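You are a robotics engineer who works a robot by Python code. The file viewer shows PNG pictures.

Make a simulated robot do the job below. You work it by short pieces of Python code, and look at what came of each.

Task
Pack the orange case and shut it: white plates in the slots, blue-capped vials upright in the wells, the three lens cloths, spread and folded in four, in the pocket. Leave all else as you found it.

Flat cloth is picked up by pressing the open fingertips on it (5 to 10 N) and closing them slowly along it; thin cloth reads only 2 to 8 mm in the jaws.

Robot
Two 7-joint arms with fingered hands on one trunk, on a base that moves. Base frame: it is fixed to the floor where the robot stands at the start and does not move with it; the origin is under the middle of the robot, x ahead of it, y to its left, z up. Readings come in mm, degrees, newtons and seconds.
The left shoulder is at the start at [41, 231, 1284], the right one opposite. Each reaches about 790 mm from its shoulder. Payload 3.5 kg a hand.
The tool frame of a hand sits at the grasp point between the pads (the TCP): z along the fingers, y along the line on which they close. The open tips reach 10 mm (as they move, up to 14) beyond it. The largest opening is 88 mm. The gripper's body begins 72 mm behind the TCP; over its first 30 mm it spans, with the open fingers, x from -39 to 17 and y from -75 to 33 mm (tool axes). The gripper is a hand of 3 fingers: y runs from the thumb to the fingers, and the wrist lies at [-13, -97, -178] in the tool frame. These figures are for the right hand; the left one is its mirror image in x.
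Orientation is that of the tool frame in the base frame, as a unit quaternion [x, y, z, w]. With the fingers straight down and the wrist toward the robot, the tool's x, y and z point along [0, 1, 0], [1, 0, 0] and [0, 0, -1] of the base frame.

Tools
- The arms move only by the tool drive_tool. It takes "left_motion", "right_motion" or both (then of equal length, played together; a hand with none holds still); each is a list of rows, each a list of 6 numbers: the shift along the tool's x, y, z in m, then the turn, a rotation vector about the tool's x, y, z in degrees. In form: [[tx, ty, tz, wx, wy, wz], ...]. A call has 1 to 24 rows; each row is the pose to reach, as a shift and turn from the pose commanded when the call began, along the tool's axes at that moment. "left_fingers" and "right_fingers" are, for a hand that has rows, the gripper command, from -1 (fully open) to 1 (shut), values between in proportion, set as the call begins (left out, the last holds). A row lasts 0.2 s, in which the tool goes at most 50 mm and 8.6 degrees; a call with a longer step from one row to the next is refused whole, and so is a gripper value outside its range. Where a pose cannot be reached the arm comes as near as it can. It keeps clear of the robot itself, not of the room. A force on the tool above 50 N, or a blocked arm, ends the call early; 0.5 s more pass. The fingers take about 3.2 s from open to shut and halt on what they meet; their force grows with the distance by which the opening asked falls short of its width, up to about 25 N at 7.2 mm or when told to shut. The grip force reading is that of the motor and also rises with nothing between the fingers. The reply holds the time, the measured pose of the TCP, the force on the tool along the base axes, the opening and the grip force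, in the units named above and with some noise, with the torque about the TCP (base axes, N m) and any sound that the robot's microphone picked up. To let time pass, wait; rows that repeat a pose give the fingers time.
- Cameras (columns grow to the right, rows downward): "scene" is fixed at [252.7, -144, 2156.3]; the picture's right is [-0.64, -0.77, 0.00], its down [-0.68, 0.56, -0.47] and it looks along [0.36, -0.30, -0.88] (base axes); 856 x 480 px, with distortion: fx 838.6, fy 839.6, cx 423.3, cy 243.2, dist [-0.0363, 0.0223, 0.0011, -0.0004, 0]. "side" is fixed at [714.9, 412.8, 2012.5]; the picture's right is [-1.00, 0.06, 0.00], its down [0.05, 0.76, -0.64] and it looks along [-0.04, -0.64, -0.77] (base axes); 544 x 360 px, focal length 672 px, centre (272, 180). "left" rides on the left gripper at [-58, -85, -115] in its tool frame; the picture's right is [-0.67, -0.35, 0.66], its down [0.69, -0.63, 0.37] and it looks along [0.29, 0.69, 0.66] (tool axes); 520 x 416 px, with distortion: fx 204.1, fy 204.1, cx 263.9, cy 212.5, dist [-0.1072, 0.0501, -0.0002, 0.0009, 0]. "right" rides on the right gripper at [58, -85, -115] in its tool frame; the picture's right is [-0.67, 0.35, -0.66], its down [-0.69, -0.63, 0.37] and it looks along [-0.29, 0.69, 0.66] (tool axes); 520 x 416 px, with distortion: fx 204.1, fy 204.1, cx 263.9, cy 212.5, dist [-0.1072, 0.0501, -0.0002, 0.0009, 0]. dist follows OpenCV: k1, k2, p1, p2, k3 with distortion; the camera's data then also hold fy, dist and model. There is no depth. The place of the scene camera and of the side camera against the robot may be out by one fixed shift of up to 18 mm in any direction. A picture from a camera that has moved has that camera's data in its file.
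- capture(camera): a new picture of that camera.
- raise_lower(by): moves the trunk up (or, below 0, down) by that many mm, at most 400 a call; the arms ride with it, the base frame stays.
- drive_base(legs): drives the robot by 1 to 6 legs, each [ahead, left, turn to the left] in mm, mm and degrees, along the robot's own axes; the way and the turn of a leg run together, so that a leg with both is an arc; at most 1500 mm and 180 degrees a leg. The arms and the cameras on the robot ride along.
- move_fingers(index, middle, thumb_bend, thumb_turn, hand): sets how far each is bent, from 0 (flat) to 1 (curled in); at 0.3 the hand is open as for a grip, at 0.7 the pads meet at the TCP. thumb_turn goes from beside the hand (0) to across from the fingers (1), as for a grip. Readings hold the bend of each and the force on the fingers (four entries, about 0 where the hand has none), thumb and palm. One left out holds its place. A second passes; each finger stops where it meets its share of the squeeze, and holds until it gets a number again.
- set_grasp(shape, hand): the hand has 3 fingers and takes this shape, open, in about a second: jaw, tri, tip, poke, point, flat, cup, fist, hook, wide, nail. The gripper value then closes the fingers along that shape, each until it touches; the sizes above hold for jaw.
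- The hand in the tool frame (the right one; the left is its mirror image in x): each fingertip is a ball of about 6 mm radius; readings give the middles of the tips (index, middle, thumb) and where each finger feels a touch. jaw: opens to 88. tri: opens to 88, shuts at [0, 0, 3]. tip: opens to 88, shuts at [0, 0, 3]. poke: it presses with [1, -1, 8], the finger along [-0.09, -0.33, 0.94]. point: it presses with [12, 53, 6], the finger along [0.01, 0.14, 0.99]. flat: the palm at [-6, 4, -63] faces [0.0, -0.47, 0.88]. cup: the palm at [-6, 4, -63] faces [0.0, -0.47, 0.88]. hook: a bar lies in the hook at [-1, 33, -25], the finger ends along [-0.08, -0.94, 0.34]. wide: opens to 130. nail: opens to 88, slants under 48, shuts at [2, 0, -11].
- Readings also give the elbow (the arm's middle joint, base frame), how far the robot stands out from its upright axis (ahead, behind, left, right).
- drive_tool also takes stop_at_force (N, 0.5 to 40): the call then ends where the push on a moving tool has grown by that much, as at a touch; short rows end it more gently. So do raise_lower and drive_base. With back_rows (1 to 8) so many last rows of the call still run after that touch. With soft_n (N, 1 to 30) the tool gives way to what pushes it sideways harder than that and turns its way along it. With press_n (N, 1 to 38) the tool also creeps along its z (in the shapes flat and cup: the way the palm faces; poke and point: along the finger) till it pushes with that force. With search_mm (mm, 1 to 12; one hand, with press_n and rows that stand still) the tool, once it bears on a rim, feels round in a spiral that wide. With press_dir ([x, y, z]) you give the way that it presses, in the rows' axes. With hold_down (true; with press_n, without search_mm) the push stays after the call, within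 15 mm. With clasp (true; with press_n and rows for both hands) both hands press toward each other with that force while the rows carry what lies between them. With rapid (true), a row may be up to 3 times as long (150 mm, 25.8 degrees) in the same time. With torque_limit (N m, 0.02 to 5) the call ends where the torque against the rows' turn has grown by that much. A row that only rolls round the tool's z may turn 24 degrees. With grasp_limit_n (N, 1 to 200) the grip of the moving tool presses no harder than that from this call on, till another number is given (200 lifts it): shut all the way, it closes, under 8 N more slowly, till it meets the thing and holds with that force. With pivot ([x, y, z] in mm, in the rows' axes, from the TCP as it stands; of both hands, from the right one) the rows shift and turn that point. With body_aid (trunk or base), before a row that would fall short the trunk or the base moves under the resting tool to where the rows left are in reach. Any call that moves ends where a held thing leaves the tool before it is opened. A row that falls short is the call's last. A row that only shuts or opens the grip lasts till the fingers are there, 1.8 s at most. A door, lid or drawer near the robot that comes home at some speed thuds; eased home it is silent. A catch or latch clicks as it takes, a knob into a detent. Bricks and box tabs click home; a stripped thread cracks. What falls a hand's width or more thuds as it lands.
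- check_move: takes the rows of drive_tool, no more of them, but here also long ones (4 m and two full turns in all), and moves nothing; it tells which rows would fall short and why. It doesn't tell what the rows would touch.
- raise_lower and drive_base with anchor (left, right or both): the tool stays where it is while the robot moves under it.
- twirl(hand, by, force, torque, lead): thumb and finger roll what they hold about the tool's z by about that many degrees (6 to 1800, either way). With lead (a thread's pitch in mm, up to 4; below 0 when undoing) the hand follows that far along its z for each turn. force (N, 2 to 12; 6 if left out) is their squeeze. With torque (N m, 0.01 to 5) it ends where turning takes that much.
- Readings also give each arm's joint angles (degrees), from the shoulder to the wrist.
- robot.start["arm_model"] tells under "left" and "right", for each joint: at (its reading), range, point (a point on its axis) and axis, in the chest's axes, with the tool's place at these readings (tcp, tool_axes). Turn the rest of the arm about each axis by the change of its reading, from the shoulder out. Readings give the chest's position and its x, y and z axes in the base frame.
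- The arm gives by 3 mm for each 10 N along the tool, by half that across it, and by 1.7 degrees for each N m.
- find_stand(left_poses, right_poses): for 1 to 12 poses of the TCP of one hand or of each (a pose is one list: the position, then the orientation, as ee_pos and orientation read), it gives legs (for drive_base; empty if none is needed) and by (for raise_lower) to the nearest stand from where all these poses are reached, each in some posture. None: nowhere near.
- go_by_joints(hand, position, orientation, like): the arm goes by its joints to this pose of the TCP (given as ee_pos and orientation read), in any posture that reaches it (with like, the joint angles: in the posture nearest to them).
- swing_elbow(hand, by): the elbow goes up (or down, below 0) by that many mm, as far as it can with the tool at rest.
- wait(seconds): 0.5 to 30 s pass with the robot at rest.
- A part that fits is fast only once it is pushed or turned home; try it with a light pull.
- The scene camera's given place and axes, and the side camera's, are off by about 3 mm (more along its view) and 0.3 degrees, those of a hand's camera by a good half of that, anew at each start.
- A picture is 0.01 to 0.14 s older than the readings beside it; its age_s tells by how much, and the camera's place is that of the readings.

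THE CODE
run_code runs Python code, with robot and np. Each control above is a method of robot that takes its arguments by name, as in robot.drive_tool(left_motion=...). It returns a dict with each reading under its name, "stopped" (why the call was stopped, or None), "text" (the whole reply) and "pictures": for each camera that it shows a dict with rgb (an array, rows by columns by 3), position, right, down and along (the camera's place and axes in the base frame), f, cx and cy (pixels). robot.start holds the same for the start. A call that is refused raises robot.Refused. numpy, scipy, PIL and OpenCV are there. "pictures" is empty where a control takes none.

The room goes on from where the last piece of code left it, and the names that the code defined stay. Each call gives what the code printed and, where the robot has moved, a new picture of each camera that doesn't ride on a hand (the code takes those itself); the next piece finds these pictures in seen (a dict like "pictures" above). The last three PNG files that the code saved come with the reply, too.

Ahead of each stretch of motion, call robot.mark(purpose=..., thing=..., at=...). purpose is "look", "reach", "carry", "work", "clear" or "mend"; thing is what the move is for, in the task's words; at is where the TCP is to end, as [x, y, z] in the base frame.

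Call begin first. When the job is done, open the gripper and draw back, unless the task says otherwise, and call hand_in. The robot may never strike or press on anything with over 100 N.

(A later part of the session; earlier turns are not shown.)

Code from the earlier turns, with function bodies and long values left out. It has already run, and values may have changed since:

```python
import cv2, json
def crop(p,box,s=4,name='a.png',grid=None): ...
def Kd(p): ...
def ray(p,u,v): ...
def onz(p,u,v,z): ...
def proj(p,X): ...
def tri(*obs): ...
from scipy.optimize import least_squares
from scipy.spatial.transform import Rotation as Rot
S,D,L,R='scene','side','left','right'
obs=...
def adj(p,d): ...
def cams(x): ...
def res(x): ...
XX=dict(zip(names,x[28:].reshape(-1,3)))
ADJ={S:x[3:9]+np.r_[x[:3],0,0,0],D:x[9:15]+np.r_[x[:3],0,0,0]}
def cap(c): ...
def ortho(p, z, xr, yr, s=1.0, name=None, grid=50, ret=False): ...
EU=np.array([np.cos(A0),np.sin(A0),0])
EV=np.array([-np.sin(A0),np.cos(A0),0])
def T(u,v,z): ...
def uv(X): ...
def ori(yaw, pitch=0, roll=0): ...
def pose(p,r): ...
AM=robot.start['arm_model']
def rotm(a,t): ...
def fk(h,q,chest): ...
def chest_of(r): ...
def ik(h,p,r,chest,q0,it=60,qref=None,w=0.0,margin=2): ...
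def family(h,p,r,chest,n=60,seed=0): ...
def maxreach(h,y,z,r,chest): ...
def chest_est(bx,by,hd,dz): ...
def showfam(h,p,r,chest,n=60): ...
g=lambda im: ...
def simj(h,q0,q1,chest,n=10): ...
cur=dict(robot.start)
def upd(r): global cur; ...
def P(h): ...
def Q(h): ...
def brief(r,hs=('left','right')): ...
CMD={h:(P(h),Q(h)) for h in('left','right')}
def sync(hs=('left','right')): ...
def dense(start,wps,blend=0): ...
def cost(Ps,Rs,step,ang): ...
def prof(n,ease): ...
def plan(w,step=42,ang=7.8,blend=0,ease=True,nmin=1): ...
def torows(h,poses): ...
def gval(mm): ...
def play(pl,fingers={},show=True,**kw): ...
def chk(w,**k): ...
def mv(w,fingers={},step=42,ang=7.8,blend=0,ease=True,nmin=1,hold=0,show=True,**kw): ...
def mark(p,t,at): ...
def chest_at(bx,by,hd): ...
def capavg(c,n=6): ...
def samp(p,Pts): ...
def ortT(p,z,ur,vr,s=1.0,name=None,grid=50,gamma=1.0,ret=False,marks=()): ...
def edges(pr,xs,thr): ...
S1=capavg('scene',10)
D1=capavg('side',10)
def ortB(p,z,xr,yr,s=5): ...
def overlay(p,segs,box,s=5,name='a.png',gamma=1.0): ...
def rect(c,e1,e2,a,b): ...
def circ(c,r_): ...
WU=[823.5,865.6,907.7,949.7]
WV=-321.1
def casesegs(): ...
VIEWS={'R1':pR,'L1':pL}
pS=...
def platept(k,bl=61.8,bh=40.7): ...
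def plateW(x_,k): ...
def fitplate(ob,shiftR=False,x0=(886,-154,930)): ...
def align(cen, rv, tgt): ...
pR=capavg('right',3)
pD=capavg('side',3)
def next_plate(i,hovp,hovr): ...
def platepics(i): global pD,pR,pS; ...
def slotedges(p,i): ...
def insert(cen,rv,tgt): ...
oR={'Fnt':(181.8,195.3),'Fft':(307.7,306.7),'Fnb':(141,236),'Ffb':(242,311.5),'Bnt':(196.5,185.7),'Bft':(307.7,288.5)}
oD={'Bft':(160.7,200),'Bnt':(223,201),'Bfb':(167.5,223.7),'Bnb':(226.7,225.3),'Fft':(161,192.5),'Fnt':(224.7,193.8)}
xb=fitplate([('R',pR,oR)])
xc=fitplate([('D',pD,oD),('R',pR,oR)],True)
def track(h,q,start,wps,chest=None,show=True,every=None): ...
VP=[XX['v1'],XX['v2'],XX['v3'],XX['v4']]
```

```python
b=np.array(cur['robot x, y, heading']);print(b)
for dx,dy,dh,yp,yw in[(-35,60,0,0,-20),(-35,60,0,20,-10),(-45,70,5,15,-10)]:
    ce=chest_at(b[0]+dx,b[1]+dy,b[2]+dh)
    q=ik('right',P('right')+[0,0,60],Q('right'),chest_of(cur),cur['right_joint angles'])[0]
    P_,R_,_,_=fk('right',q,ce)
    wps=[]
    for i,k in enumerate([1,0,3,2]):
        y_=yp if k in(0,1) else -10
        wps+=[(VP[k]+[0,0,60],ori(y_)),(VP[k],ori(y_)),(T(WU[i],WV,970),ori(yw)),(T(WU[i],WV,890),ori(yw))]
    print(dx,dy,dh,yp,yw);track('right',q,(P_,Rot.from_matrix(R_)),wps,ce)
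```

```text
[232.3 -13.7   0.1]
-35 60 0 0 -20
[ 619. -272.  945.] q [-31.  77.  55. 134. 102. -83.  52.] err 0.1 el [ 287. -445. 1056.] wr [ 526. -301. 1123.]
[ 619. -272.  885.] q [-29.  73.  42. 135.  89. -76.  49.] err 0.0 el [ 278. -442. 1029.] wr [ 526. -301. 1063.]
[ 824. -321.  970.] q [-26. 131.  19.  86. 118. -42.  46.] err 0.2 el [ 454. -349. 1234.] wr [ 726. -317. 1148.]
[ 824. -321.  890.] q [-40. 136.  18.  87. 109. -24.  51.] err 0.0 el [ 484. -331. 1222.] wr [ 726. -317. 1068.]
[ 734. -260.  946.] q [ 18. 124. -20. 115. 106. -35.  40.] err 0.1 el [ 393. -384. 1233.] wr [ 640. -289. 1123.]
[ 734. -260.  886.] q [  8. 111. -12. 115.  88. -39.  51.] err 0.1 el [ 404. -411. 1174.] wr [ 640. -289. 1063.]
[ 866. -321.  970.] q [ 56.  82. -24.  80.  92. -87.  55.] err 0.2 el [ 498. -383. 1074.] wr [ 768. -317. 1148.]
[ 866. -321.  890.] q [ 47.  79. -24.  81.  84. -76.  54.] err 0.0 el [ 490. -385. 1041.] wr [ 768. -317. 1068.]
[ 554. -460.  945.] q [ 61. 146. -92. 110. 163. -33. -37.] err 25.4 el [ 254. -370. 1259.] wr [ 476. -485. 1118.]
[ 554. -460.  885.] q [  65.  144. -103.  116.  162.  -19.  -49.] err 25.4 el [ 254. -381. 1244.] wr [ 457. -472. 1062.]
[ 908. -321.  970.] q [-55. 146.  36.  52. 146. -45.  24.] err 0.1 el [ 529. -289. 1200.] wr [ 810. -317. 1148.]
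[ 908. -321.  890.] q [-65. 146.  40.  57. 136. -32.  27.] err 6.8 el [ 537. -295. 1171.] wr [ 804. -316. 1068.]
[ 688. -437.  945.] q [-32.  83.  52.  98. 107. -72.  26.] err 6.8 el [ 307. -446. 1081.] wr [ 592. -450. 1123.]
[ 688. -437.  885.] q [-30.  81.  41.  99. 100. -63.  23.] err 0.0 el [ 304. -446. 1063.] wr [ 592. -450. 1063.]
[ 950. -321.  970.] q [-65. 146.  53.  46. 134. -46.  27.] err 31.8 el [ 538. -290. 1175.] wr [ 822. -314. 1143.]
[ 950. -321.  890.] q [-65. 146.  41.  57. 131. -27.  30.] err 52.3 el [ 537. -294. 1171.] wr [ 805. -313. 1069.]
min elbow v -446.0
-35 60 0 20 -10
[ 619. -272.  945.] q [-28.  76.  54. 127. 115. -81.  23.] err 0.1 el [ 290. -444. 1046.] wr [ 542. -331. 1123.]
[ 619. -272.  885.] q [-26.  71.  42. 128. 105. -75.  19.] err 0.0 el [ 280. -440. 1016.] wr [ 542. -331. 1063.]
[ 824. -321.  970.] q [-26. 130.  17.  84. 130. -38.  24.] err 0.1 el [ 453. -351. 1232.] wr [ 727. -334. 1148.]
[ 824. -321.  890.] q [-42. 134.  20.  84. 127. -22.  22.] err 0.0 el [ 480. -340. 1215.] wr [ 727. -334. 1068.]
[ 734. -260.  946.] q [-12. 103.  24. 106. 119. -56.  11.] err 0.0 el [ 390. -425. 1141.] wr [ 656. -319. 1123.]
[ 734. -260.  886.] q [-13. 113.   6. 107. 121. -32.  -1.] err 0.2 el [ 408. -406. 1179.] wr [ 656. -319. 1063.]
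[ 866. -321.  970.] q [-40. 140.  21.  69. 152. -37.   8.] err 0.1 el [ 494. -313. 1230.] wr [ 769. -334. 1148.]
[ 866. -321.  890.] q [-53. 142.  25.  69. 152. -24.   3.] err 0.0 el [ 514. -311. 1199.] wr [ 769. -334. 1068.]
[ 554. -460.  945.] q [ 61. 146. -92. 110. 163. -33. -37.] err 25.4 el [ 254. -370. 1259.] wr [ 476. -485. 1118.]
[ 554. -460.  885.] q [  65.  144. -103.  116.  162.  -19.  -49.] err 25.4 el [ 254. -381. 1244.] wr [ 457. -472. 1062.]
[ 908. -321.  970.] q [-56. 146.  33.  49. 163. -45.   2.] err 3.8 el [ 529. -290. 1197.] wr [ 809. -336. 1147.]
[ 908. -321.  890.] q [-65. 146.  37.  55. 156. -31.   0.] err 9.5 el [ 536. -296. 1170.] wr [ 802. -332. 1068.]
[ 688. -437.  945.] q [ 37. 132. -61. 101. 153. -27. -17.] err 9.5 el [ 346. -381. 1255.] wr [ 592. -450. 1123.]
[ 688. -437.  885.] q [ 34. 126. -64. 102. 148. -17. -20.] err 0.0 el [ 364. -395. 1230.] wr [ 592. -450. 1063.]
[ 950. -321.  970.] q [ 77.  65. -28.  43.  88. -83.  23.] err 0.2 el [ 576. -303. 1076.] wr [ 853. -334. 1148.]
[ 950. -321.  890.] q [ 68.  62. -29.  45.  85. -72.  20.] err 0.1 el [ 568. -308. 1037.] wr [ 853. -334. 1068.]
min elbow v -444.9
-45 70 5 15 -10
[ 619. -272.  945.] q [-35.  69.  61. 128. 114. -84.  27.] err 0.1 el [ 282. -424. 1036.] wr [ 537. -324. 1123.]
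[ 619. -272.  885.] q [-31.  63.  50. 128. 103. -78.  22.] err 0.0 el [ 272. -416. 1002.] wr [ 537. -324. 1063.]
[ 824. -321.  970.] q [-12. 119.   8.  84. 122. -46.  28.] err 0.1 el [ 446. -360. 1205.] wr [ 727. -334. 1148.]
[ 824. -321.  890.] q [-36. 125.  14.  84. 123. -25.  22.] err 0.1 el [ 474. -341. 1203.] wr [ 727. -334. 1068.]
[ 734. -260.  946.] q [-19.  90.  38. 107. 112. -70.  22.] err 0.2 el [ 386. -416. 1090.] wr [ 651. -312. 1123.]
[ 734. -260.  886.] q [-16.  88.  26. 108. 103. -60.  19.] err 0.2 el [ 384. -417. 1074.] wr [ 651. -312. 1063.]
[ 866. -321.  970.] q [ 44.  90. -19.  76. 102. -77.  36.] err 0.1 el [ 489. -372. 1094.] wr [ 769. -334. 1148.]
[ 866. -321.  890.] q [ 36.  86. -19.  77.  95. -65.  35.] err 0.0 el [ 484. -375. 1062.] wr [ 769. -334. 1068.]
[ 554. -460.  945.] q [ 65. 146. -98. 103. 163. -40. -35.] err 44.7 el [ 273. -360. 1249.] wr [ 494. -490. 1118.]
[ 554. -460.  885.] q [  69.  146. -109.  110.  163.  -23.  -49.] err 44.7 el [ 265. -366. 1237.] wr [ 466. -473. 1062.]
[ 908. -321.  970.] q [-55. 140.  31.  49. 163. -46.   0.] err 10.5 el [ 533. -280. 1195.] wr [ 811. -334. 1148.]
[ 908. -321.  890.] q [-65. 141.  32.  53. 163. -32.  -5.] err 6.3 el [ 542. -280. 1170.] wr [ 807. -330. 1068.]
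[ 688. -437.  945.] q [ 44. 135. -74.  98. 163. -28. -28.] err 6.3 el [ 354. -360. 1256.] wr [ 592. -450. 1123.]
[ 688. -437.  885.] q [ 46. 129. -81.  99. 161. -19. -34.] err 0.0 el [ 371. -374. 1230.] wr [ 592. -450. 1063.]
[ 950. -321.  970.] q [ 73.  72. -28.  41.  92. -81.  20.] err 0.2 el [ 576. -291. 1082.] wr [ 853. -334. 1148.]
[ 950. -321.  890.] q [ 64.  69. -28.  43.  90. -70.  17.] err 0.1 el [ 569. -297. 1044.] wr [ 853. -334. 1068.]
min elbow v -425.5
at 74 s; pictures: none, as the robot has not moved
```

```python
def chest_m(bx,by,hd,dz):
    # from the two measured trunk heights
    s=-dz/170.;fw=-16+57*(0.8*s+0.2*s*s);pit=2.5+10.7*(0.8*s+0.2*s*s)
    Rz=Rot.from_euler('z',hd,degrees=True)
    return (Rz.apply([fw,0,0])+np.array([bx,by,1256+dz-6.6*s*s]),(Rz*Rot.from_euler('y',pit,degrees=True)).as_matrix())
def swivel_to(h,p,r,chest,q,zt):
    q=ik(h,p,r,chest,q)[0];lo,hi=np.array(AM[h]['range']).T
    for k in range(200):
        P_,Rm,pts,axs=fk(h,q,chest);J=np.vstack([np.cross(axs,P_-pts).T/200,axs.T]);n=np.linalg.svd(J)[2][-1]
        dz=(np.cross(axs[:3],pts[3]-pts[:3]).T@n[:3])[2]
        err=zt-pts[3][2]
        if abs(err)<3 or abs(dz)<5:break
        q2,e,_=ik(h,p,r,chest,q+np.degrees(n*np.clip(err/dz,-.04,.04)))
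        if e>1:break
        q=q2
    return q
for bx,by,dh,dz,ze in[(222,45,0,-100,1010),(222,45,0,-100,1060),(228,45,0,-60,1060),(228,45,-8,-60,1060)]:
    ce=chest_m(bx,by,dh,dz);s0=(T(800,-250,1000),ori(10))
    q=swivel_to('right',*s0,ce,[60,60,-25,90,95,-100,60],ze)
    wps=[s0]
    for i,k in enumerate([1,3,0,2]):
        y_=0 if k in(0,1) else -20
        wps+=[(VP[k]+[0,0,60],ori(y_)),(VP[k],ori(y_)),(T(WU[i],WV,970),ori(-15)),(T(WU[i],WV,890),ori(-15))]
    print(bx,by,dh,dz,ze);track('right',q,s0,wps,ce)
```

```text
222 45 0 -100 1010
[ 800. -250. 1000.] q [  33.   54.   14.   98.   93. -112.   36.] err 0.1 el [ 485. -347. 1011.] wr [ 713. -295. 1178.]
[ 619. -272.  945.] q [  -7.   46.   36.  135.   94. -112.   49.] err 0.2 el [ 304. -376.  957.] wr [ 526. -301. 1123.]
[ 619. -272.  885.] q [  -8.   34.   32.  133.   81. -107.   36.] err 0.2 el [ 283. -330.  913.] wr [ 526. -301. 1063.]
[ 824. -321.  970.] q [  32.   50.   18.   91.   73. -110.   45.] err 0.1 el [ 484. -334.  992.] wr [ 726. -325. 1148.]
[ 824. -321.  890.] q [ 26.  44.  17.  89.  63. -96.  36.] err 0.1 el [ 461. -321.  958.] wr [ 726. -325. 1068.]
[ 554. -460.  945.] q [ -20.   41.   62.  118.   96. -108.   31.] err 0.1 el [ 229. -373.  967.] wr [ 456. -455. 1122.]
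[ 554. -460.  885.] q [ -16.   32.   58.  116.   86. -104.   21.] err 0.1 el [ 232. -336.  928.] wr [ 456. -455. 1062.]
[ 866. -321.  970.] q [  40.   49.   14.   80.   68. -104.   39.] err 0.0 el [ 516. -317. 1010.] wr [ 768. -325. 1148.]
[ 866. -321.  890.] q [ 34.  45.  13.  77.  60. -91.  32.] err 0.0 el [ 496. -309.  978.] wr [ 768. -325. 1068.]
[ 734. -260.  946.] q [  15.   49.   21.  115.   85. -111.   46.] err 0.0 el [ 412. -355.  962.] wr [ 640. -289. 1123.]
[ 734. -260.  886.] q [  11.   40.   20.  113.   74. -103.   36.] err 0.0 el [ 391. -330.  928.] wr [ 640. -289. 1063.]
[ 908. -321.  970.] q [ 50.  48.  11.  65.  62. -97.  31.] err 0.1 el [ 548. -295. 1034.] wr [ 810. -325. 1148.]
[ 908. -321.  890.] q [ 44.  44.  10.  62.  56. -84.  25.] err 0.1 el [ 532. -290. 1003.] wr [ 810. -325. 1068.]
[ 688. -437.  945.] q [   1.   52.   42.  104.   84. -105.   37.] err 0.0 el [ 347. -388.  978.] wr [ 591. -433. 1123.]
[ 688. -437.  885.] q [  1.  44.  40. 101.  75. -98.  29.] err 0.0 el [ 338. -363.  946.] wr [ 591. -433. 1063.]
[ 950. -321.  970.] q [ 61.  47.   7.  46.  56. -87.  22.] err 0.0 el [ 580. -271. 1074.] wr [ 852. -325. 1148.]
[ 950. -321.  890.] q [ 57.  44.   5.  41.  53. -74.  16.] err 0.0 el [ 572. -265. 1046.] wr [ 852. -325. 1068.]
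min elbow v -387.9
222 45 0 -100 1060
[ 800. -250. 1000.] q [ 30.  68.   3.  98.  97. -95.  34.] err 0.0 el [ 467. -385. 1061.] wr [ 713. -295. 1178.]
[ 619. -272.  945.] q [-18.  59.  34. 135.  89. -92.  48.] err 0.0 el [ 283. -417. 1022.] wr [ 526. -301. 1123.]
[ 619. -272.  885.] q [-17.  50.  27. 132.  78. -88.  40.] err 0.0 el [ 266. -391.  980.] wr [ 526. -301. 1063.]
[ 824. -321.  970.] q [ 28.  64.   6.  91.  80. -96.  49.] err 0.1 el [ 464. -378. 1041.] wr [ 726. -325. 1148.]
[ 824. -321.  890.] q [ 23.  57.   4.  88.  69. -85.  43.] err 0.1 el [ 449. -366. 1001.] wr [ 726. -325. 1068.]
[ 554. -460.  945.] q [-35.  49.  58. 118.  95. -88.  30.] err 0.1 el [ 190. -399. 1029.] wr [ 456. -455. 1122.]
[ 554. -460.  885.] q [-30.  42.  51. 115.  86. -84.  23.] err 0.1 el [ 190. -375.  990.] wr [ 456. -455. 1062.]
[ 866. -321.  970.] q [ 38.  62.  -1.  79.  77. -92.  44.] err 0.0 el [ 500. -357. 1050.] wr [ 768. -325. 1148.]
[ 866. -321.  890.] q [ 33.  56.  -2.  76.  68. -81.  38.] err 0.0 el [ 487. -347. 1014.] wr [ 768. -325. 1068.]
[ 734. -260.  946.] q [  9.  67.  12. 115.  86. -90.  47.] err 0.0 el [ 394. -408. 1035.] wr [ 640. -289. 1123.]
[ 734. -260.  886.] q [  6.  59.   9. 112.  76. -84.  42.] err 0.0 el [ 381. -392.  996.] wr [ 640. -289. 1063.]
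[ 908. -321.  970.] q [ 49.  58.  -5.  65.  73. -89.  36.] err 0.1 el [ 536. -328. 1062.] wr [ 810. -325. 1148.]
[ 908. -321.  890.] q [ 44.  53.  -6.  62.  66. -77.  31.] err 0.1 el [ 526. -320. 1029.] wr [ 810. -325. 1068.]
[ 688. -437.  945.] q [-14.  67.  36. 103.  87. -83.  39.] err 0.0 el [ 313. -429. 1052.] wr [ 591. -433. 1123.]
[ 688. -437.  885.] q [-12.  60.  30. 101.  78. -77.  34.] err 0.0 el [ 308. -415. 1017.] wr [ 591. -433. 1063.]
[ 950. -321.  970.] q [ 61.  54.  -9.  46.  68. -81.  26.] err 0.0 el [ 573. -291. 1089.] wr [ 852. -325. 1148.]
[ 950. -321.  890.] q [ 57.  50. -10.  41.  64. -69.  19.] err 0.0 el [ 568. -282. 1059.] wr [ 852. -325. 1068.]
min elbow v -428.9
228 45 0 -60 1060
[ 800. -250. 1000.] q [ 26.  58.   5.  96.  89. -96.  30.] err 0.2 el [ 460. -365. 1061.] wr [ 713. -295. 1178.]
[ 619. -272.  945.] q [-17.  51.  27. 132.  81. -92.  42.] err 0.3 el [ 273. -395. 1025.] wr [ 526. -301. 1123.]
[ 619. -272.  885.] q [-17.  42.  21. 128.  71. -85.  33.] err 0.3 el [ 256. -364.  989.] wr [ 526. -301. 1063.]
[ 824. -321.  970.] q [ 26.  54.   9.  88.  71. -95.  43.] err 0.1 el [ 460. -354. 1043.] wr [ 726. -325. 1148.]
[ 824. -321.  890.] q [ 22.  48.   7.  83.  62. -82.  36.] err 0.1 el [ 445. -338. 1011.] wr [ 726. -325. 1068.]
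[ 554. -460.  945.] q [-33.  46.  51. 116.  87. -84.  26.] err 0.1 el [ 188. -388. 1046.] wr [ 456. -455. 1122.]
[ 554. -460.  885.] q [-29.  39.  45. 112.  79. -79.  18.] err 0.1 el [ 189. -363. 1011.] wr [ 456. -455. 1062.]
[ 866. -321.  970.] q [ 35.  53.   4.  76.  68. -91.  38.] err 0.0 el [ 496. -334. 1057.] wr [ 768. -325. 1148.]
[ 866. -321.  890.] q [ 31.  48.   2.  71.  60. -77.  31.] err 0.0 el [ 484. -322. 1028.] wr [ 768. -325. 1068.]
[ 734. -260.  946.] q [  8.  55.  11. 112.  78. -92.  42.] err 0.0 el [ 386. -380. 1025.] wr [ 640. -289. 1123.]
[ 734. -260.  886.] q [  5.  48.   9. 108.  69. -84.  34.] err 0.0 el [ 371. -360.  994.] wr [ 640. -289. 1063.]
[ 908. -321.  970.] q [ 45.  50.   1.  61.  64. -85.  30.] err 0.1 el [ 532. -307. 1077.] wr [ 810. -325. 1148.]
[ 908. -321.  890.] q [ 42.  46.  -1.  54.  58. -72.  23.] err 0.1 el [ 525. -296. 1051.] wr [ 810. -325. 1068.]
[ 688. -437.  945.] q [-10.  59.  31. 100.  80. -84.  35.] err 0.0 el [ 314. -410. 1051.] wr [ 591. -433. 1123.]
[ 688. -437.  885.] q [ -8.  52.  27.  97.  72. -77.  29.] err 0.0 el [ 310. -392. 1020.] wr [ 591. -433. 1063.]
[ 950. -321.  970.] q [ 59.  48.  -3.  39.  60. -75.  19.] err 0.1 el [ 572. -272. 1116.] wr [ 852. -325. 1148.]
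[ 950. -321.  890.] q [ 59.  43.  -5.  26.  57. -60.   8.] err 0.2 el [ 576. -253. 1103.] wr [ 852. -325. 1068.]
min elbow v -410.5
228 45 -8 -60 1060
[ 800. -250. 1000.] q [ 40.  51.  -6.  89.  86. -96.  27.] err 0.0 el [ 457. -355. 1063.] wr [ 713. -295. 1178.]
[ 619. -272.  945.] q [ -2.  57.  12. 128.  80. -91.  45.] err 0.2 el [ 276. -408. 1030.] wr [ 526. -301. 1123.]
[ 619. -272.  885.] q [ -5.  48.   8. 123.  69. -84.  36.] err 0.2 el [ 259. -382.  995.] wr [ 526. -301. 1063.]
[ 824. -321.  970.] q [ 39.  49.  -4.  81.  68. -92.  41.] err 0.1 el [ 456. -348. 1052.] wr [ 726. -325. 1148.]
[ 824. -321.  890.] q [ 35.  44.  -6.  76.  60. -79.  34.] err 0.1 el [ 442. -335. 1022.] wr [ 726. -325. 1068.]
[ 554. -460.  945.] q [-24.  55.  39. 114.  85. -82.  30.] err 0.1 el [ 180. -410. 1056.] wr [ 456. -455. 1122.]
[ 554. -460.  885.] q [-21.  48.  33. 110.  77. -76.  23.] err 0.1 el [ 180. -388. 1021.] wr [ 456. -455. 1062.]
[ 866. -321.  970.] q [ 48.  46.  -7.  67.  65. -87.  35.] err 0.0 el [ 491. -326. 1071.] wr [ 768. -325. 1148.]
[ 866. -321.  890.] q [ 44.  42.  -9.  61.  59. -73.  28.] err 0.0 el [ 482. -314. 1044.] wr [ 768. -325. 1068.]
[ 734. -260.  946.] q [ 22.  52.  -2. 106.  76. -92.  41.] err 0.0 el [ 385. -377. 1026.] wr [ 640. -289. 1123.]
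[ 734. -260.  886.] q [ 19.  47.  -4. 102.  68. -84.  34.] err 0.0 el [ 370. -361.  998.] wr [ 640. -289. 1063.]
[ 908. -321.  970.] q [ 59.  42.  -9.  49.  61. -79.  25.] err 0.1 el [ 528. -294. 1101.] wr [ 810. -325. 1148.]
[ 908. -321.  890.] q [ 56.  38. -11.  39.  57. -65.  17.] err 0.1 el [ 527. -280. 1079.] wr [ 810. -325. 1068.]
[ 688. -437.  945.] q [  6.  62.  15.  96.  78. -83.  37.] err 0.1 el [ 312. -419. 1056.] wr [ 591. -433. 1123.]
[ 688. -437.  885.] q [  5.  55.  12.  92.  71. -76.  31.] err 0.0 el [ 308. -402. 1026.] wr [ 591. -433. 1063.]
[ 950. -321.  970.] q [ 82.  36. -14.   3.  58. -57.   0.] err 9.7 el [ 577. -225. 1194.] wr [ 844. -321. 1148.]
[ 950. -321.  890.] q [ 75.  33. -28.   3.  71. -47.  -3.] err 27.2 el [ 573. -217. 1146.] wr [ 832. -312. 1065.]
min elbow v -419.0
at 74 s; pictures: none, as the robot has not moved
```

```python
p0,r0=CMD['right'];mark('clear','white plate',T(800,-310,960))
play({'right':[CMD['right']]*2},{'right':gval(22.5)},show=False)
r=mv({'right':[(p0+[0,0,50],r0),(T(800,-310,960),ori(5))]},step=35,blend=15)
if not r['stopped']:
    mark('reach','blue-capped vials',T(800,-250,1030))
    r=upd(robot.drive_base(legs=[[-7,58,0]]));print(r['stopped'],r['robot x, y, heading'])
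    r=upd(robot.raise_lower(by=70));brief(r);print(r['chest position'],r['chest axes']);sync()
pR=capavg('right',4);VIEWS['R6']=pR;crop(pR,(0,0,520,416),2,'a.png',40)
```

```text
t=79.1 stopped=None
 right [734.6, -444.4, 958.7] uv=[ 800.6 -310.1  958.7] yaw,roll,pitch=[ 5.3 -0.3  0.1] F=[-1.3, 0.8, 0.0] gap=22.0 gf=0.1 ff=[0.1, 0.0, 0.0, 0.1, 0.0, 0.0]
    q=[17.9, 112.4, -9.1, 108.7, 110.1, -50.6, 33.9] elbow_uv=[ 447. -462. 1183.]
  * right joints allow a turn about the tool's z of: [80.0, -80.0]
None [223.9, 40.0, 0.0]
t=82.0 stopped=None
 left [604.2, 312.3, 1100.6] uv=[ 540.8  412.5 1100.6] yaw,roll,pitch=[-55.1  -0.2   0.3] F=[2.4, 2.2, -0.1] gap=87.6 gf=0.0 ff=[0.0, 0.0, 0.0, 0.0, 0.0, 0.0]
    q=[52.2, 110.1, -28.6, 126.2, 144.1, -64.9, -1.5] elbow_uv=[ 218.  609. 1262.]
 right [726.8, -387.9, 1027.4] uv=[ 783.1 -255.8 1027.4] yaw,roll,pitch=[ 5.3 -0.4  0.2] F=[0.0, 2.0, 0.1] gap=22.0 gf=0.0 ff=[0.0, 0.0, 0.0, 0.1, 0.1, 0.1]
    q=[35.1, 96.0, -21.9, 104.4, 103.5, -66.8, 38.6] elbow_uv=[ 433. -421. 1192.]
[236.8, 41.4, 1154.7] [[0.991, 0.0002, -0.1341], [-0.0001, 1.0, 0.0004], [0.1341, -0.0003, 0.991]]
at 82 s; pictures: scene, side, a.png
```

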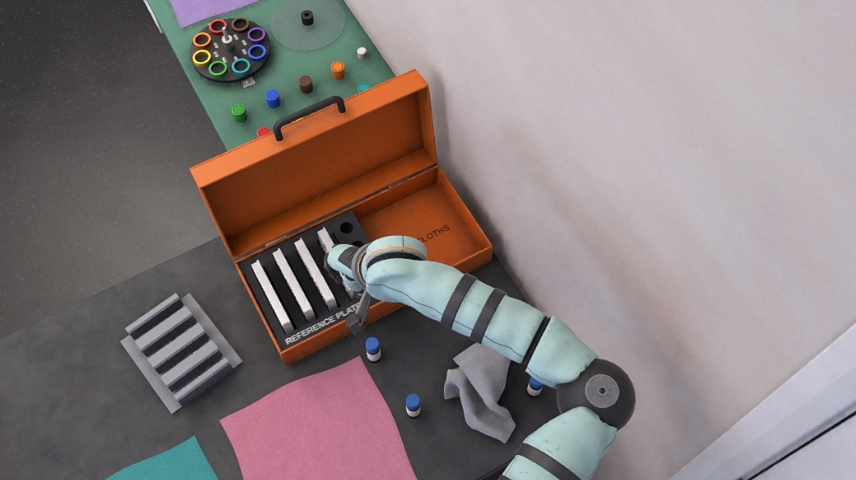

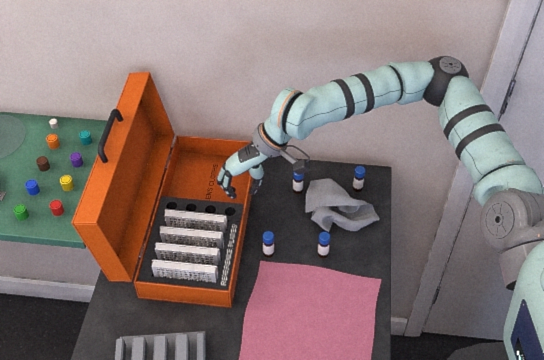

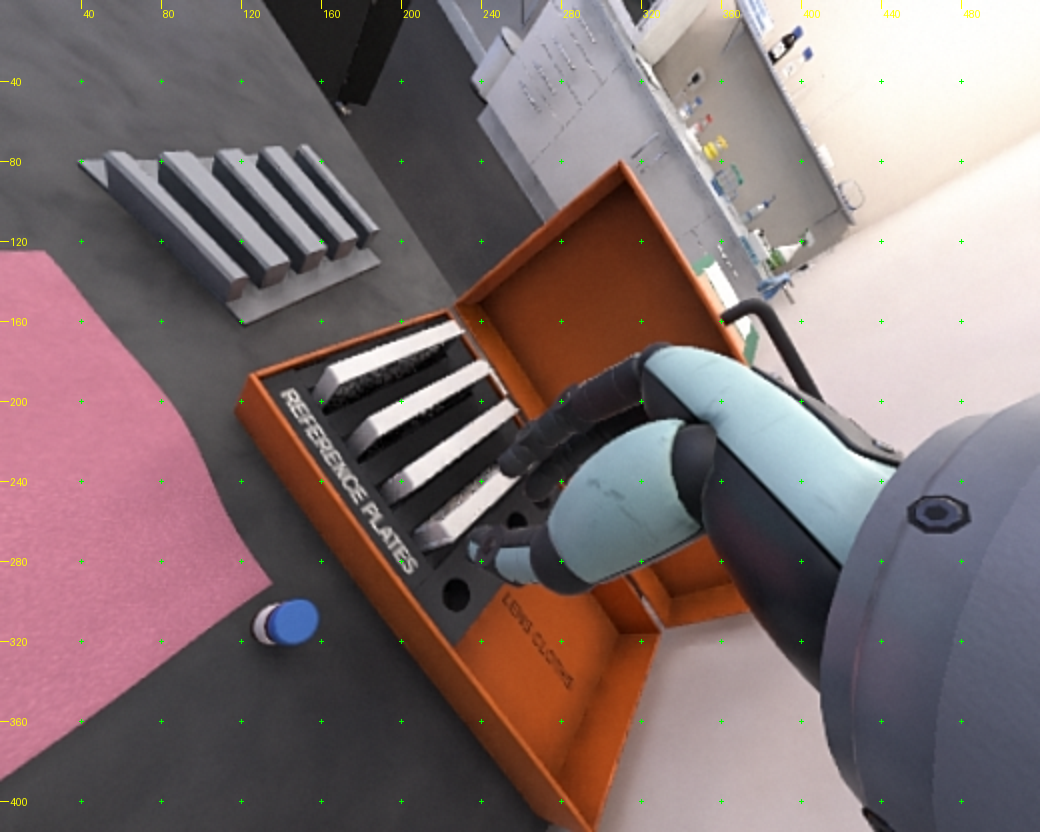

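```python
pg=VP[0]*[1,1,0]+[0,0,915]
mark('reach','blue-capped vial',pg)
r=upd(robot.swing_elbow(hand='right',by=-135));brief(r,['right']);sync(['right'])
r=mv({'right':[(pg+[0,0,25],ori(-15)),(pg,ori(-15))]},{'right':gval(38)},blend=15,hold=1);print(r['right_fingertips'])
pR=capavg('right',4);VIEWS['R7']=pR
def vialsegs(c,r_=10.5): return [(circ(c*[1,1,0]+[0,0,z],r_),(255,0,0)) for z in(885,871,821)]
overlay(pR,casesegs()+sum([vialsegs(c) for c in VP],[]),(150,170,350,370),6,'a.png',0.7)
overlay(S1,casesegs()+sum([vialsegs(c) for c in VP],[]),(340,290,560,430),7,'b.png',0.8)
```

```text
t=83.3 stopped=None
 right [726.4, -388.0, 1028.3] uv=[ 782.7 -256.  1028.3] yaw,roll,pitch=[ 5.2 -0.3  0.3] F=[-0.7, 1.2, -1.5] gap=22.0 gf=0.0 ff=[0.0, 0.0, 0.0, 0.0, 0.0, 0.0]
    q=[28.7, 65.6, 10.1, 104.2, 97.6, -106.3, 45.4] elbow_uv=[ 466. -388. 1054.]
t=85.5 stopped=None
 right [678.8, -382.3, 915.7] uv=[ 734.9 -258.6  915.7] yaw,roll,pitch=[-15.1  -0.1   0.1] F=[0.3, 0.8, 0.2] gap=35.2 gf=0.2 ff=[0.0, 0.0, 0.0, 0.1, 0.1, 0.1]
    q=[10.0, 57.0, 8.9, 118.1, 72.6, -100.7, 66.0] elbow_uv=[ 398. -388.  992.]
  * right joints allow a turn about the tool's z of: [50.0, -140.0]
[[5.2, 24.2, 4.4], [-10.0, 25.3, 3.8], [-0.5, -23.7, 3.5]]
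at 85 s; pictures: scene, side, a.png, b.png
```

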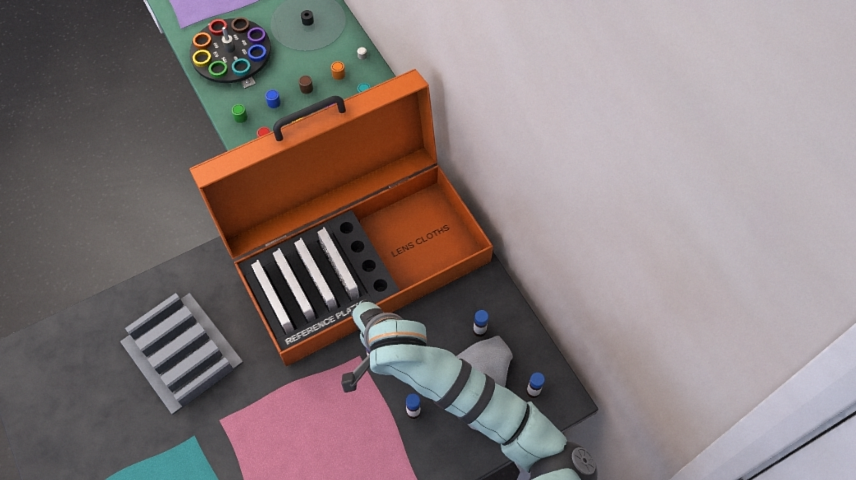

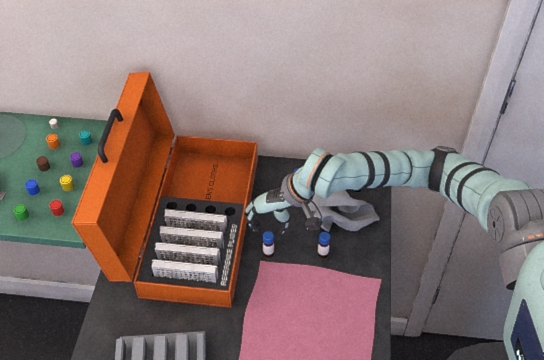

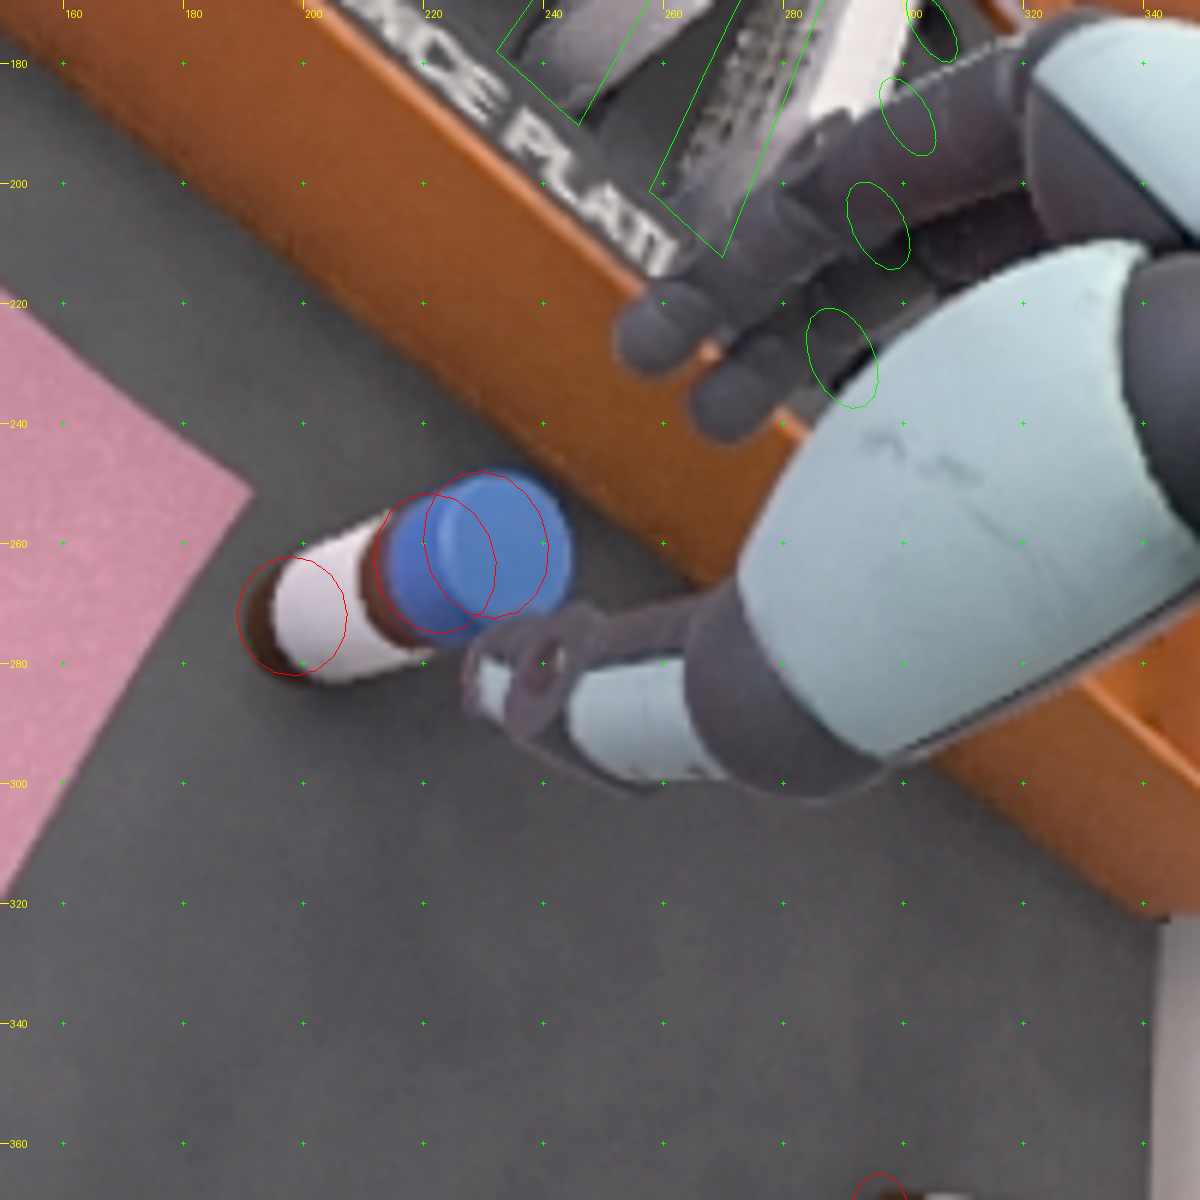

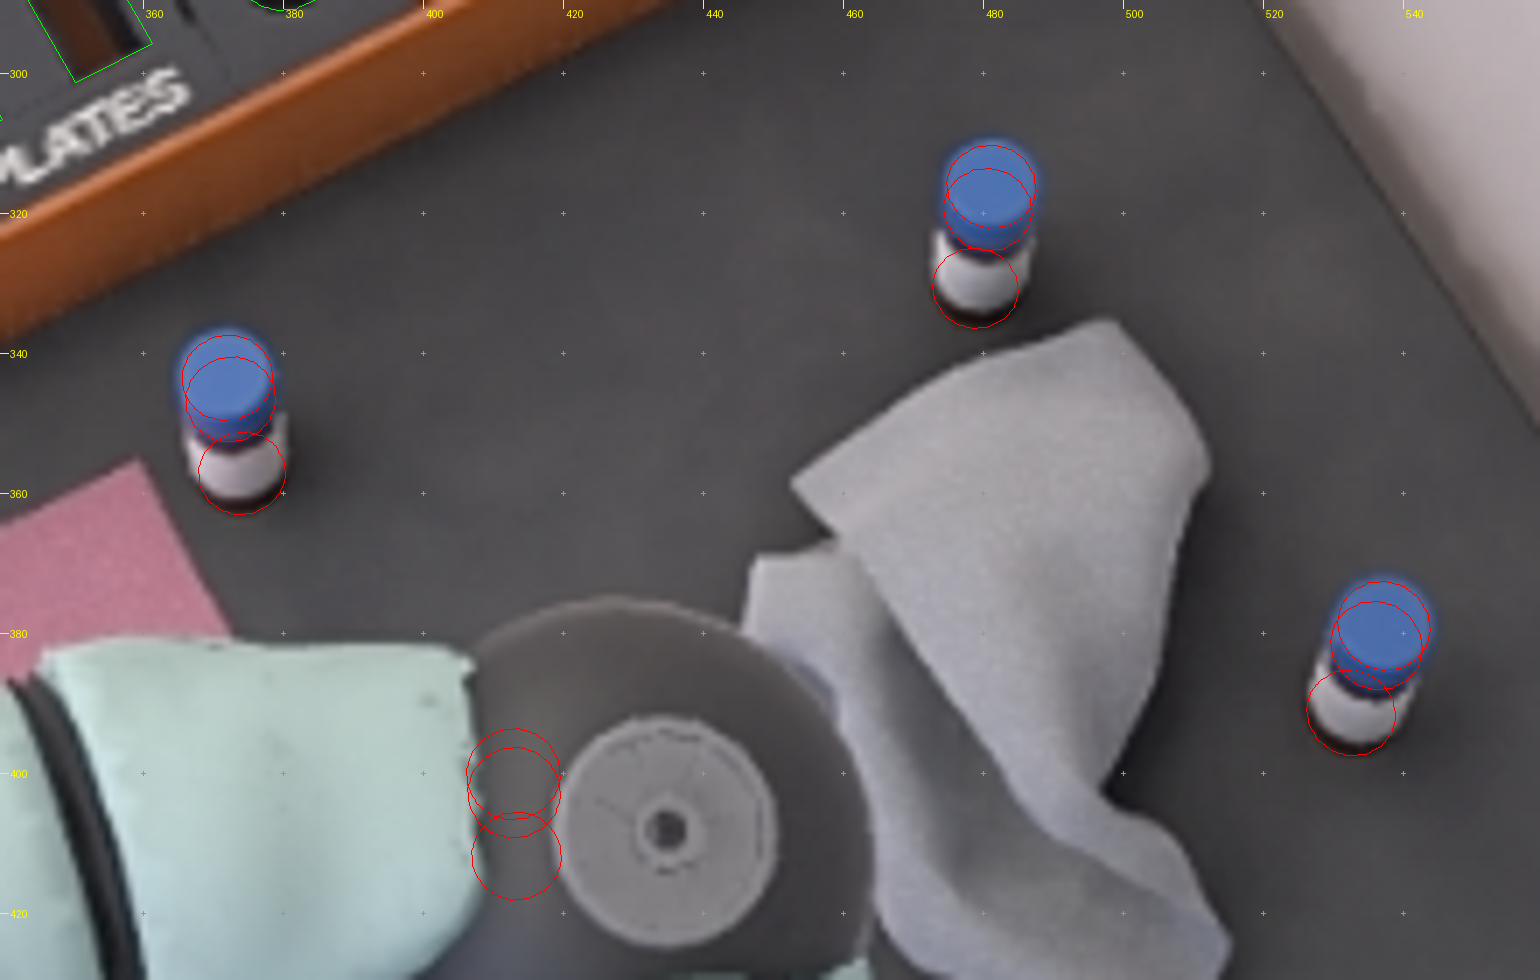

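```python
S0=adj(P_scene,ADJ[S]);D0=adj(P_side,ADJ[D])
feats={f'w{i+1}':(T(WU[i],WV,874),17) for i in range(4)}
feats.update({'ref':(T(808,-152,874),11),'nce':(T(808,-205,874),11),'tes':(T(808,-272,874),11),'pinkFR':(XX['pinkFR'],16),'pinkFL':(XX['pinkFL'],16),'tealFR':(XX['tealFR'],16),'lens':(T(875,-380,826),20),'cloths':(T(875,-455,826),20),
 'sl2f':(T(951,-194,874),14),'sl3f':(T(951,-234,874),14),'sl4f':(T(951,-274,874),14)})
def patch(p,X,h,s=2):
    a=np.arange(-h,h+.01,1/s);Vg,Ug=np.meshgrid(a,a)
    o=samp(p,X+Ug[...,None]*EU+Vg[...,None]*EV).astype('f4');return cv2.GaussianBlur(o,(0,0),1.6)
def match(p,X,h,ref):
    a=patch(ref,X,h);b=patch(p,X,h+8)
    if (b.sum(-1)==0).mean()>0.05: return None
    m=cv2.matchTemplate(b,a,cv2.TM_CCOEFF_NORMED);i,j=np.unravel_index(m.argmax(),m.shape)
    if not(0<i<m.shape[0]-1 and 0<j<m.shape[1]-1): return None
    sp=lambda l,c,r_:(l-r_)/(2*(l-2*c+r_))
    return m[i,j],(i+sp(*m[i-1:i+2,j]))/2-8,(j+sp(*m[i,j-1:j+2]))/2-8
VV={'R0':P_right,'D':D1,'L0':P_left,**VIEWS}
OB={}
for k,p in VV.items():
    for n,(X,h) in feats.items():
        m=match(p,X,h,S1 if n[:4] not in('pink','teal') else S0)
        if m and m[0]>0.88:
            OB.setdefault(n,{})[k]=proj(p,X+m[1]*EU+m[2]*EV);print(k,n,np.round(m,2).tolist(),end='; ')
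    print()
```

```text
R0 w1 [0.95, -1.6, 1.8]; R0 w2 [0.96, -1.87, 2.29]; R0 w3 [0.96, -1.9, 1.96]; R0 w4 [0.93, -2.26, 1.66]; R0 pinkFL [0.98, -0.33, 3.47]; R0 tealFR [0.97, 0.09, 3.36]; R0 sl2f [0.97, -1.94, 1.64]; R0 sl3f [0.97, -2.91, 1.76]; R0 sl4f [0.96, -3.36, 1.82]; 
D w1 [0.99, -0.65, 0.67]; D w2 [0.98, -0.55, 0.83]; D w3 [0.98, -0.79, 0.8]; D w4 [0.98, -0.56, 0.59]; D ref [0.95, -0.71, -0.85]; D nce [0.93, -0.83, -0.54]; D tes [0.93, -0.92, -0.5]; D cloths [0.9, -1.0, 1.35]; D sl2f [0.97, -0.27, 1.95]; D sl3f [0.97, -0.26, 1.87]; D sl4f [0.97, -0.5, 2.01]; 
L0 w1 [0.98, -0.1, 0.08]; L0 w2 [0.97, -0.08, 0.59]; L0 w3 [0.96, 0.04, 0.36]; L0 w4 [0.96, -0.22, 0.53]; L0 pinkFR [0.92, 3.34, -3.44]; L0 pinkFL [0.98, 1.3, -1.1]; L0 tealFR [0.98, 1.78, -2.24]; L0 sl2f [0.97, -0.68, 0.03]; L0 sl3f [0.96, -0.39, 0.32]; L0 sl4f [0.96, -0.96, -0.01]; 
R1 w4 [0.98, -1.03, -3.2]; R1 pinkFL [0.99, -2.16, -2.01]; R1 tealFR [0.99, -1.87, -1.31]; R1 sl2f [0.95, -0.57, -1.04]; R1 sl3f [0.9, -0.35, -1.38]; R1 sl4f [0.91, -1.0, -1.24]; 
L1 pinkFL [0.97, 0.45, 0.11]; L1 tealFR [0.94, 1.06, -2.84]; L1 sl2f [0.89, -0.24, 6.27]; 
R2 w4 [0.97, -0.13, -4.39]; R2 pinkFL [0.99, -1.8, -2.24]; R2 tealFR [0.99, -1.52, -1.31]; R2 sl2f [0.91, 0.54, -1.61]; R2 sl3f [0.89, 0.76, -1.22]; 
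R3 ref [0.96, -0.92, -2.89]; R3 nce [0.96, -0.96, -3.8]; R3 pinkFL [1.0, -1.6, -0.69]; R3 tealFR [0.98, -1.65, 0.23]; R3 sl2f [0.96, 0.87, -5.29]; R3 sl3f [0.94, 0.45, -4.68]; 
R4 w2 [0.95, 0.06, -4.27]; R4 w3 [0.93, -0.24, -4.11]; R4 ref [0.96, -1.21, -1.45]; R4 nce [0.96, -1.27, -2.39]; R4 tes [0.93, -1.27, -3.35]; R4 pinkFL [0.99, -1.89, 0.08]; R4 tealFR [0.96, -1.92, 1.59]; R4 sl4f [0.94, 0.57, -6.04]; 
R5 w1 [0.94, -0.49, -3.47]; R5 w2 [0.94, -0.07, -3.56]; R5 w3 [0.93, -0.24, -3.96]; R5 w4 [0.93, 0.05, -3.92]; R5 ref [0.97, -1.13, -0.92]; R5 nce [0.94, -1.32, -1.52]; R5 tes [0.93, -1.24, -2.6]; R5 pinkFL [0.99, -1.67, 1.18]; R5 tealFR [0.95, -1.85, 1.56]; 
R6 w1 [0.98, -0.59, -1.62]; R6 ref [0.98, -0.22, 0.05]; R6 nce [0.98, -0.43, -0.58]; R6 tes [0.97, -0.72, -1.39]; R6 pinkFR [0.92, -2.96, -0.19]; R6 cloths [0.9, -1.26, -2.39]; 
R7 ref [0.88, 2.04, -1.12]; R7 pinkFR [0.94, -0.07, -4.21];
at 85 s; pictures: none, as the robot has not moved
```

```python
def handadj(p,d,h):
    # d: shift and turn in the camera's own axes
    M=np.array([p['right'],p['down'],p['along']]).T
    return adj(p,np.r_[M@d[:3],M@d[3:6]])
OB2={n:dict(o) for n,o in OB.items() if n[:2]!='sl'}
for n in OB2: OB2[n]['S']=proj(S1,feats[n][0])
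OB2['v1']={'S':np.array([371.8,343.5]),'D':np.array([267.7,234.8]),'R7':np.array([233.5,260.3]),'R6':np.array([147.5,310.2])}
OB2['caseFLt']={'S':np.array([280.5,352.8]),'D':np.array([230,290.]),'R3':np.array([148.7,189.7]),'R6':np.array([124,186.2])}
for n in('pinkNR','pinkNL','tealNR','v2','v3','v4','lidL'):
    OB2[n]={{S:'S',D:'D',L:'L0',R:'R0'}[c]:np.array(a) for c,a in obs[n].items()}
nm2=list(OB2);X2=np.array([feats[n][0] if n in feats else XX[n] for n in nm2])
tips7=[([5.2,24.2,4.4],(258.8,226.0)),([-10,25.3,3.8],(270.3,237.3))]
tcp7=(P('right'),Q('right'))
def cam2(k,x_):
    if k=='S': return adj(S1,x_[:6])
    if k=='D': return adj(D1,x_[6:12])
    return handadj(VV[k],x_[12:18] if k[0]=='R' else x_[18:24],k[0])
def res2(x_):
    Cc={k:cam2(k,x_) for k in list(VV)+['S']};X=x_[24:].reshape(-1,3);r_=[]
    for i,n in enumerate(nm2):
        for k,a in OB2[n].items():
            dist=np.linalg.norm(X[i]-Cc[k]['position']);sg=np.hypot(.3,0.6*Cc[k]['f']/dist) if k[0] in'RL' else .3
            r_+=list((proj(Cc[k],X[i])-a)/sg)
    for t,a in tips7: r_+=list((proj(Cc['R7'],tcp7[0]+tcp7[1].apply(t))-a)/1.0)
    r_+=list(x_[:3]/5)+list(x_[3:6]/.3)+list(x_[6:9]/5)+list(x_[9:12]/.3)+list(x_[12:15]/2)+list(x_[15:18]/.25)+list(x_[18:21]/2)+list(x_[21:24]/.25)
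    return np.array(r_)
s2=least_squares(res2,np.r_[np.zeros(24),X2.ravel()],loss='soft_l1');x2=s2.x
print(np.round(x2[:24].reshape(4,6),2).tolist(),np.sqrt(np.mean(s2.fun**2)))
X2s=dict(zip(nm2,x2[24:].reshape(-1,3)))
for i,n in enumerate(nm2): print(n,uv(X2s[n]),'d',uv(X2s[n]-X2[i]),{k:np.round(proj(cam2(k,x2),X2s[n])-a,1).tolist() for k,a in OB2[n].items() if np.abs(proj(cam2(k,x2),X2s[n])-a).max()>0.8})
for t,a in tips7: print(proj(cam2('R7',x2),tcp7[0]+tcp7[1].apply(t))-a)
```

```text
[[4.5, -1.42, -0.6, 0.01, 0.12, -0.11], [-0.85, -0.47, -1.24, -0.08, -0.21, -0.18], [-1.59, -0.36, 3.44, -0.08, 0.37, -0.18], [-1.09, 1.13, 0.13, 0.24, 0.07, 0.1]] 0.7279561079009458
w1 [ 824.1 -322.6  874.2] d [ 0.6 -1.5  0.2] {}
w2 [ 866.1 -322.6  873.9] d [ 0.5 -1.5 -0.1] {}
w3 [ 907.8 -322.7  874.1] d [ 0.1 -1.6  0.1] {}
w4 [ 949.7 -322.8  874.8] d [ 0.  -1.7  0.8] {}
pinkFL [762.4   8.  822. ] d [ 0.8 -1.9  1. ] {}
tealFR [758.1  52.9 822.5] d [ 1.  -2.1  1.4] {}
ref [ 808.6 -154.1  875.1] d [ 0.6 -2.1  1.1] {'R7': [-0.8, -1.1]}
nce [ 808.5 -206.8  875.1] d [ 0.5 -1.8  1.1] {}
tes [ 808.3 -273.6  875.2] d [ 0.3 -1.6  1.2] {}
cloths [ 874.8 -456.2  827.1] d [-0.2 -1.2  1.1] {}
pinkFR [ 746.6 -240.3  829.3] d [-2.1 -1.1  8.5] {'R7': [-1.2, -1.4]}
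v1 [ 734.7 -260.7  886.5] d [ 1.2 -1.1  1. ] {}
caseFLt [ 792.6 -126.   883.3] d [ 0.8 -0.4  3.2] {'R3': [-0.1, -1.1]}
pinkNR [ 498.1 -224.2  820.3] d [ 1.6 -0.2 -0.4] {}
pinkNL [511.5  25.2 820.4] d [ 1.8 -0.8 -0.8] {}
tealNR [507.   52.6 818.6] d [ 2.2 -0.1 -2.4] {}
v2 [ 620.2 -272.8  885.4] d [ 0.8 -1.   0.1] {}
v3 [ 688.9 -437.9  886.2] d [ 0.5 -0.6  1.1] {}
v4 [ 554.2 -458.   886.6] d [0.5 1.5 1.9] {}
lidL [1016.4 -125.9 1069.9] d [ 0.6 -2.2  0.4] {'L0': [2.3, 0.1]}
[-1.8 -0.5]
[-0.2 -0.9]
at 85 s; pictures: none, as the robot has not moved
```

```python
_cap0=cap
def cap(c):
    p=robot.capture(camera=c)['pictures'][c]
    if c=='scene': return adj(adj(p,ADJ[c]),x2[:6])
    if c=='side': return adj(adj(p,ADJ[c]),x2[6:12])
    return handadj(p,x2[12:18] if c=='right' else x2[18:24],c)
WELL=[T(u,-322.65,874) for u in(824.1,866.0,907.9,949.8)]
VP=[X2s['v1'],X2s['v2'],X2s['v3'],X2s['v4']+T(0,-1.5,0)]
def casesegs(): return [(circ(w_,11.4),(0,255,0)) for w_ in WELL]
def grip_vial(k,yaw):
    r_=ori(yaw);pg=VP[k]*[1,1,0]+[0,0,881.5]+r_.apply([2,0,0])
    mark('reach','blue-capped vial',pg)
    r=mv({'right':[(pg+[0,0,20],r_),(pg,r_)]},step=14,blend=6,show=False)
    r=play({'right':[CMD['right']]*4},{'right':1.0},grasp_limit_n=10);print(r['right_fingertips'])
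    return pg,r_,r['right_finger_gap']>12
def carry_vial(pg,r_,i,yaw,off=(-2,0)):
    r2=ori(yaw);hv=WELL[i]*[1,1,0]+[0,0,943]-r2.apply([off[0],off[1],0]);zt=962 if i==0 else 975
    mark('carry','blue-capped vial',hv)
    return mv({'right':[(pg*[1,1,0]+[0,0,zt],r_),(hv*[1,1,0]+[0,0,zt],r2),(hv,r2)]},step=32,blend=12,hold=1)
def vialpics(i):
    global pR,pD,pS
    pR=capavg('right',6);pD=capavg('side',6);pS=capavg('scene',6)
    c=P('right')+Q('right').apply([-2,0,0]);ax=Q('right').apply([0,0,1])
    sg=casesegs()+[(circ(c+ax*d,11),(255,0,0)) for d in(-4.5,61)]
    overlay(pR,sg,(180,210,280,310),11,'a.png',0.55)
    a=proj(pD,c+ax*35).round().astype(int);overlay(pD,sg,(a[0]-30,a[1]-30,a[0]+30,a[1]+30),15,'b.png',0.6)
    a=proj(pS,c+ax*35).round().astype(int);overlay(pS,sg,(a[0]-35,a[1]-35,a[0]+35,a[1]+35),12,'c.png',0.6)
pg,r_,ok=grip_vial(0,-15)
if ok:
    r=carry_vial(pg,r_,0,-15);print(r['right_fingertips']);vialpics(0)
```

```text
t=88.6 stopped=None
 right [679.9, -381.4, 882.1] uv=[ 735.8 -257.5  882.1] yaw,roll,pitch=[-15.1  -0.1   0.1] F=[-1.6, -0.2, -1.5] gap=14.0 gf=6.8 ff=[4.0, 3.3, 0.1, 0.0, 6.0, 0.0]
    q=[8.4, 52.7, 7.3, 116.2, 66.1, -96.3, 62.1] elbow_uv=[ 388. -376.  972.]
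  * left_mean force: [2.36, -0.61, -1.15]
  * right_mean force: [-1.6, -0.36, -1.38]
  * right_touch: [[3.6, 7.9, 3.7], [-7.6, 11.3, 3.4], [-2.1, -10.1, 3.2]]
  * right joints allow a turn about the tool's z of: [60.0, -280.0]
[[6.2, 11.0, 3.2], [-9.0, 15.0, 2.1], [-0.5, -14.2, 2.7]]
t=90.8 stopped=None
 right [757.0, -458.6, 943.6] uv=[ 825.1 -320.2  943.6] yaw,roll,pitch=[-15.   -0.   -0.2] F=[0.0, 1.0, -0.9] gap=16.0 gf=7.8 ff=[4.3, 3.4, 0.0, 0.1, 5.7, 0.1]
    q=[26.4, 58.5, 7.6, 91.8, 75.2, -96.0, 47.7] elbow_uv=[ 464. -371. 1016.]
  * right_touch: [[2.4, 7.8, 2.3], [-7.6, 10.5, 2.7], [-1.4, -9.9, 2.4]]
  * right joints allow a turn about the tool's z of: [80.0, -100.0]
[[5.2, 10.9, 3.5], [-10.0, 13.9, 2.8], [0.8, -14.2, 0.8]]
at 91 s; pictures: scene, side, a.png, b.png, c.png
```

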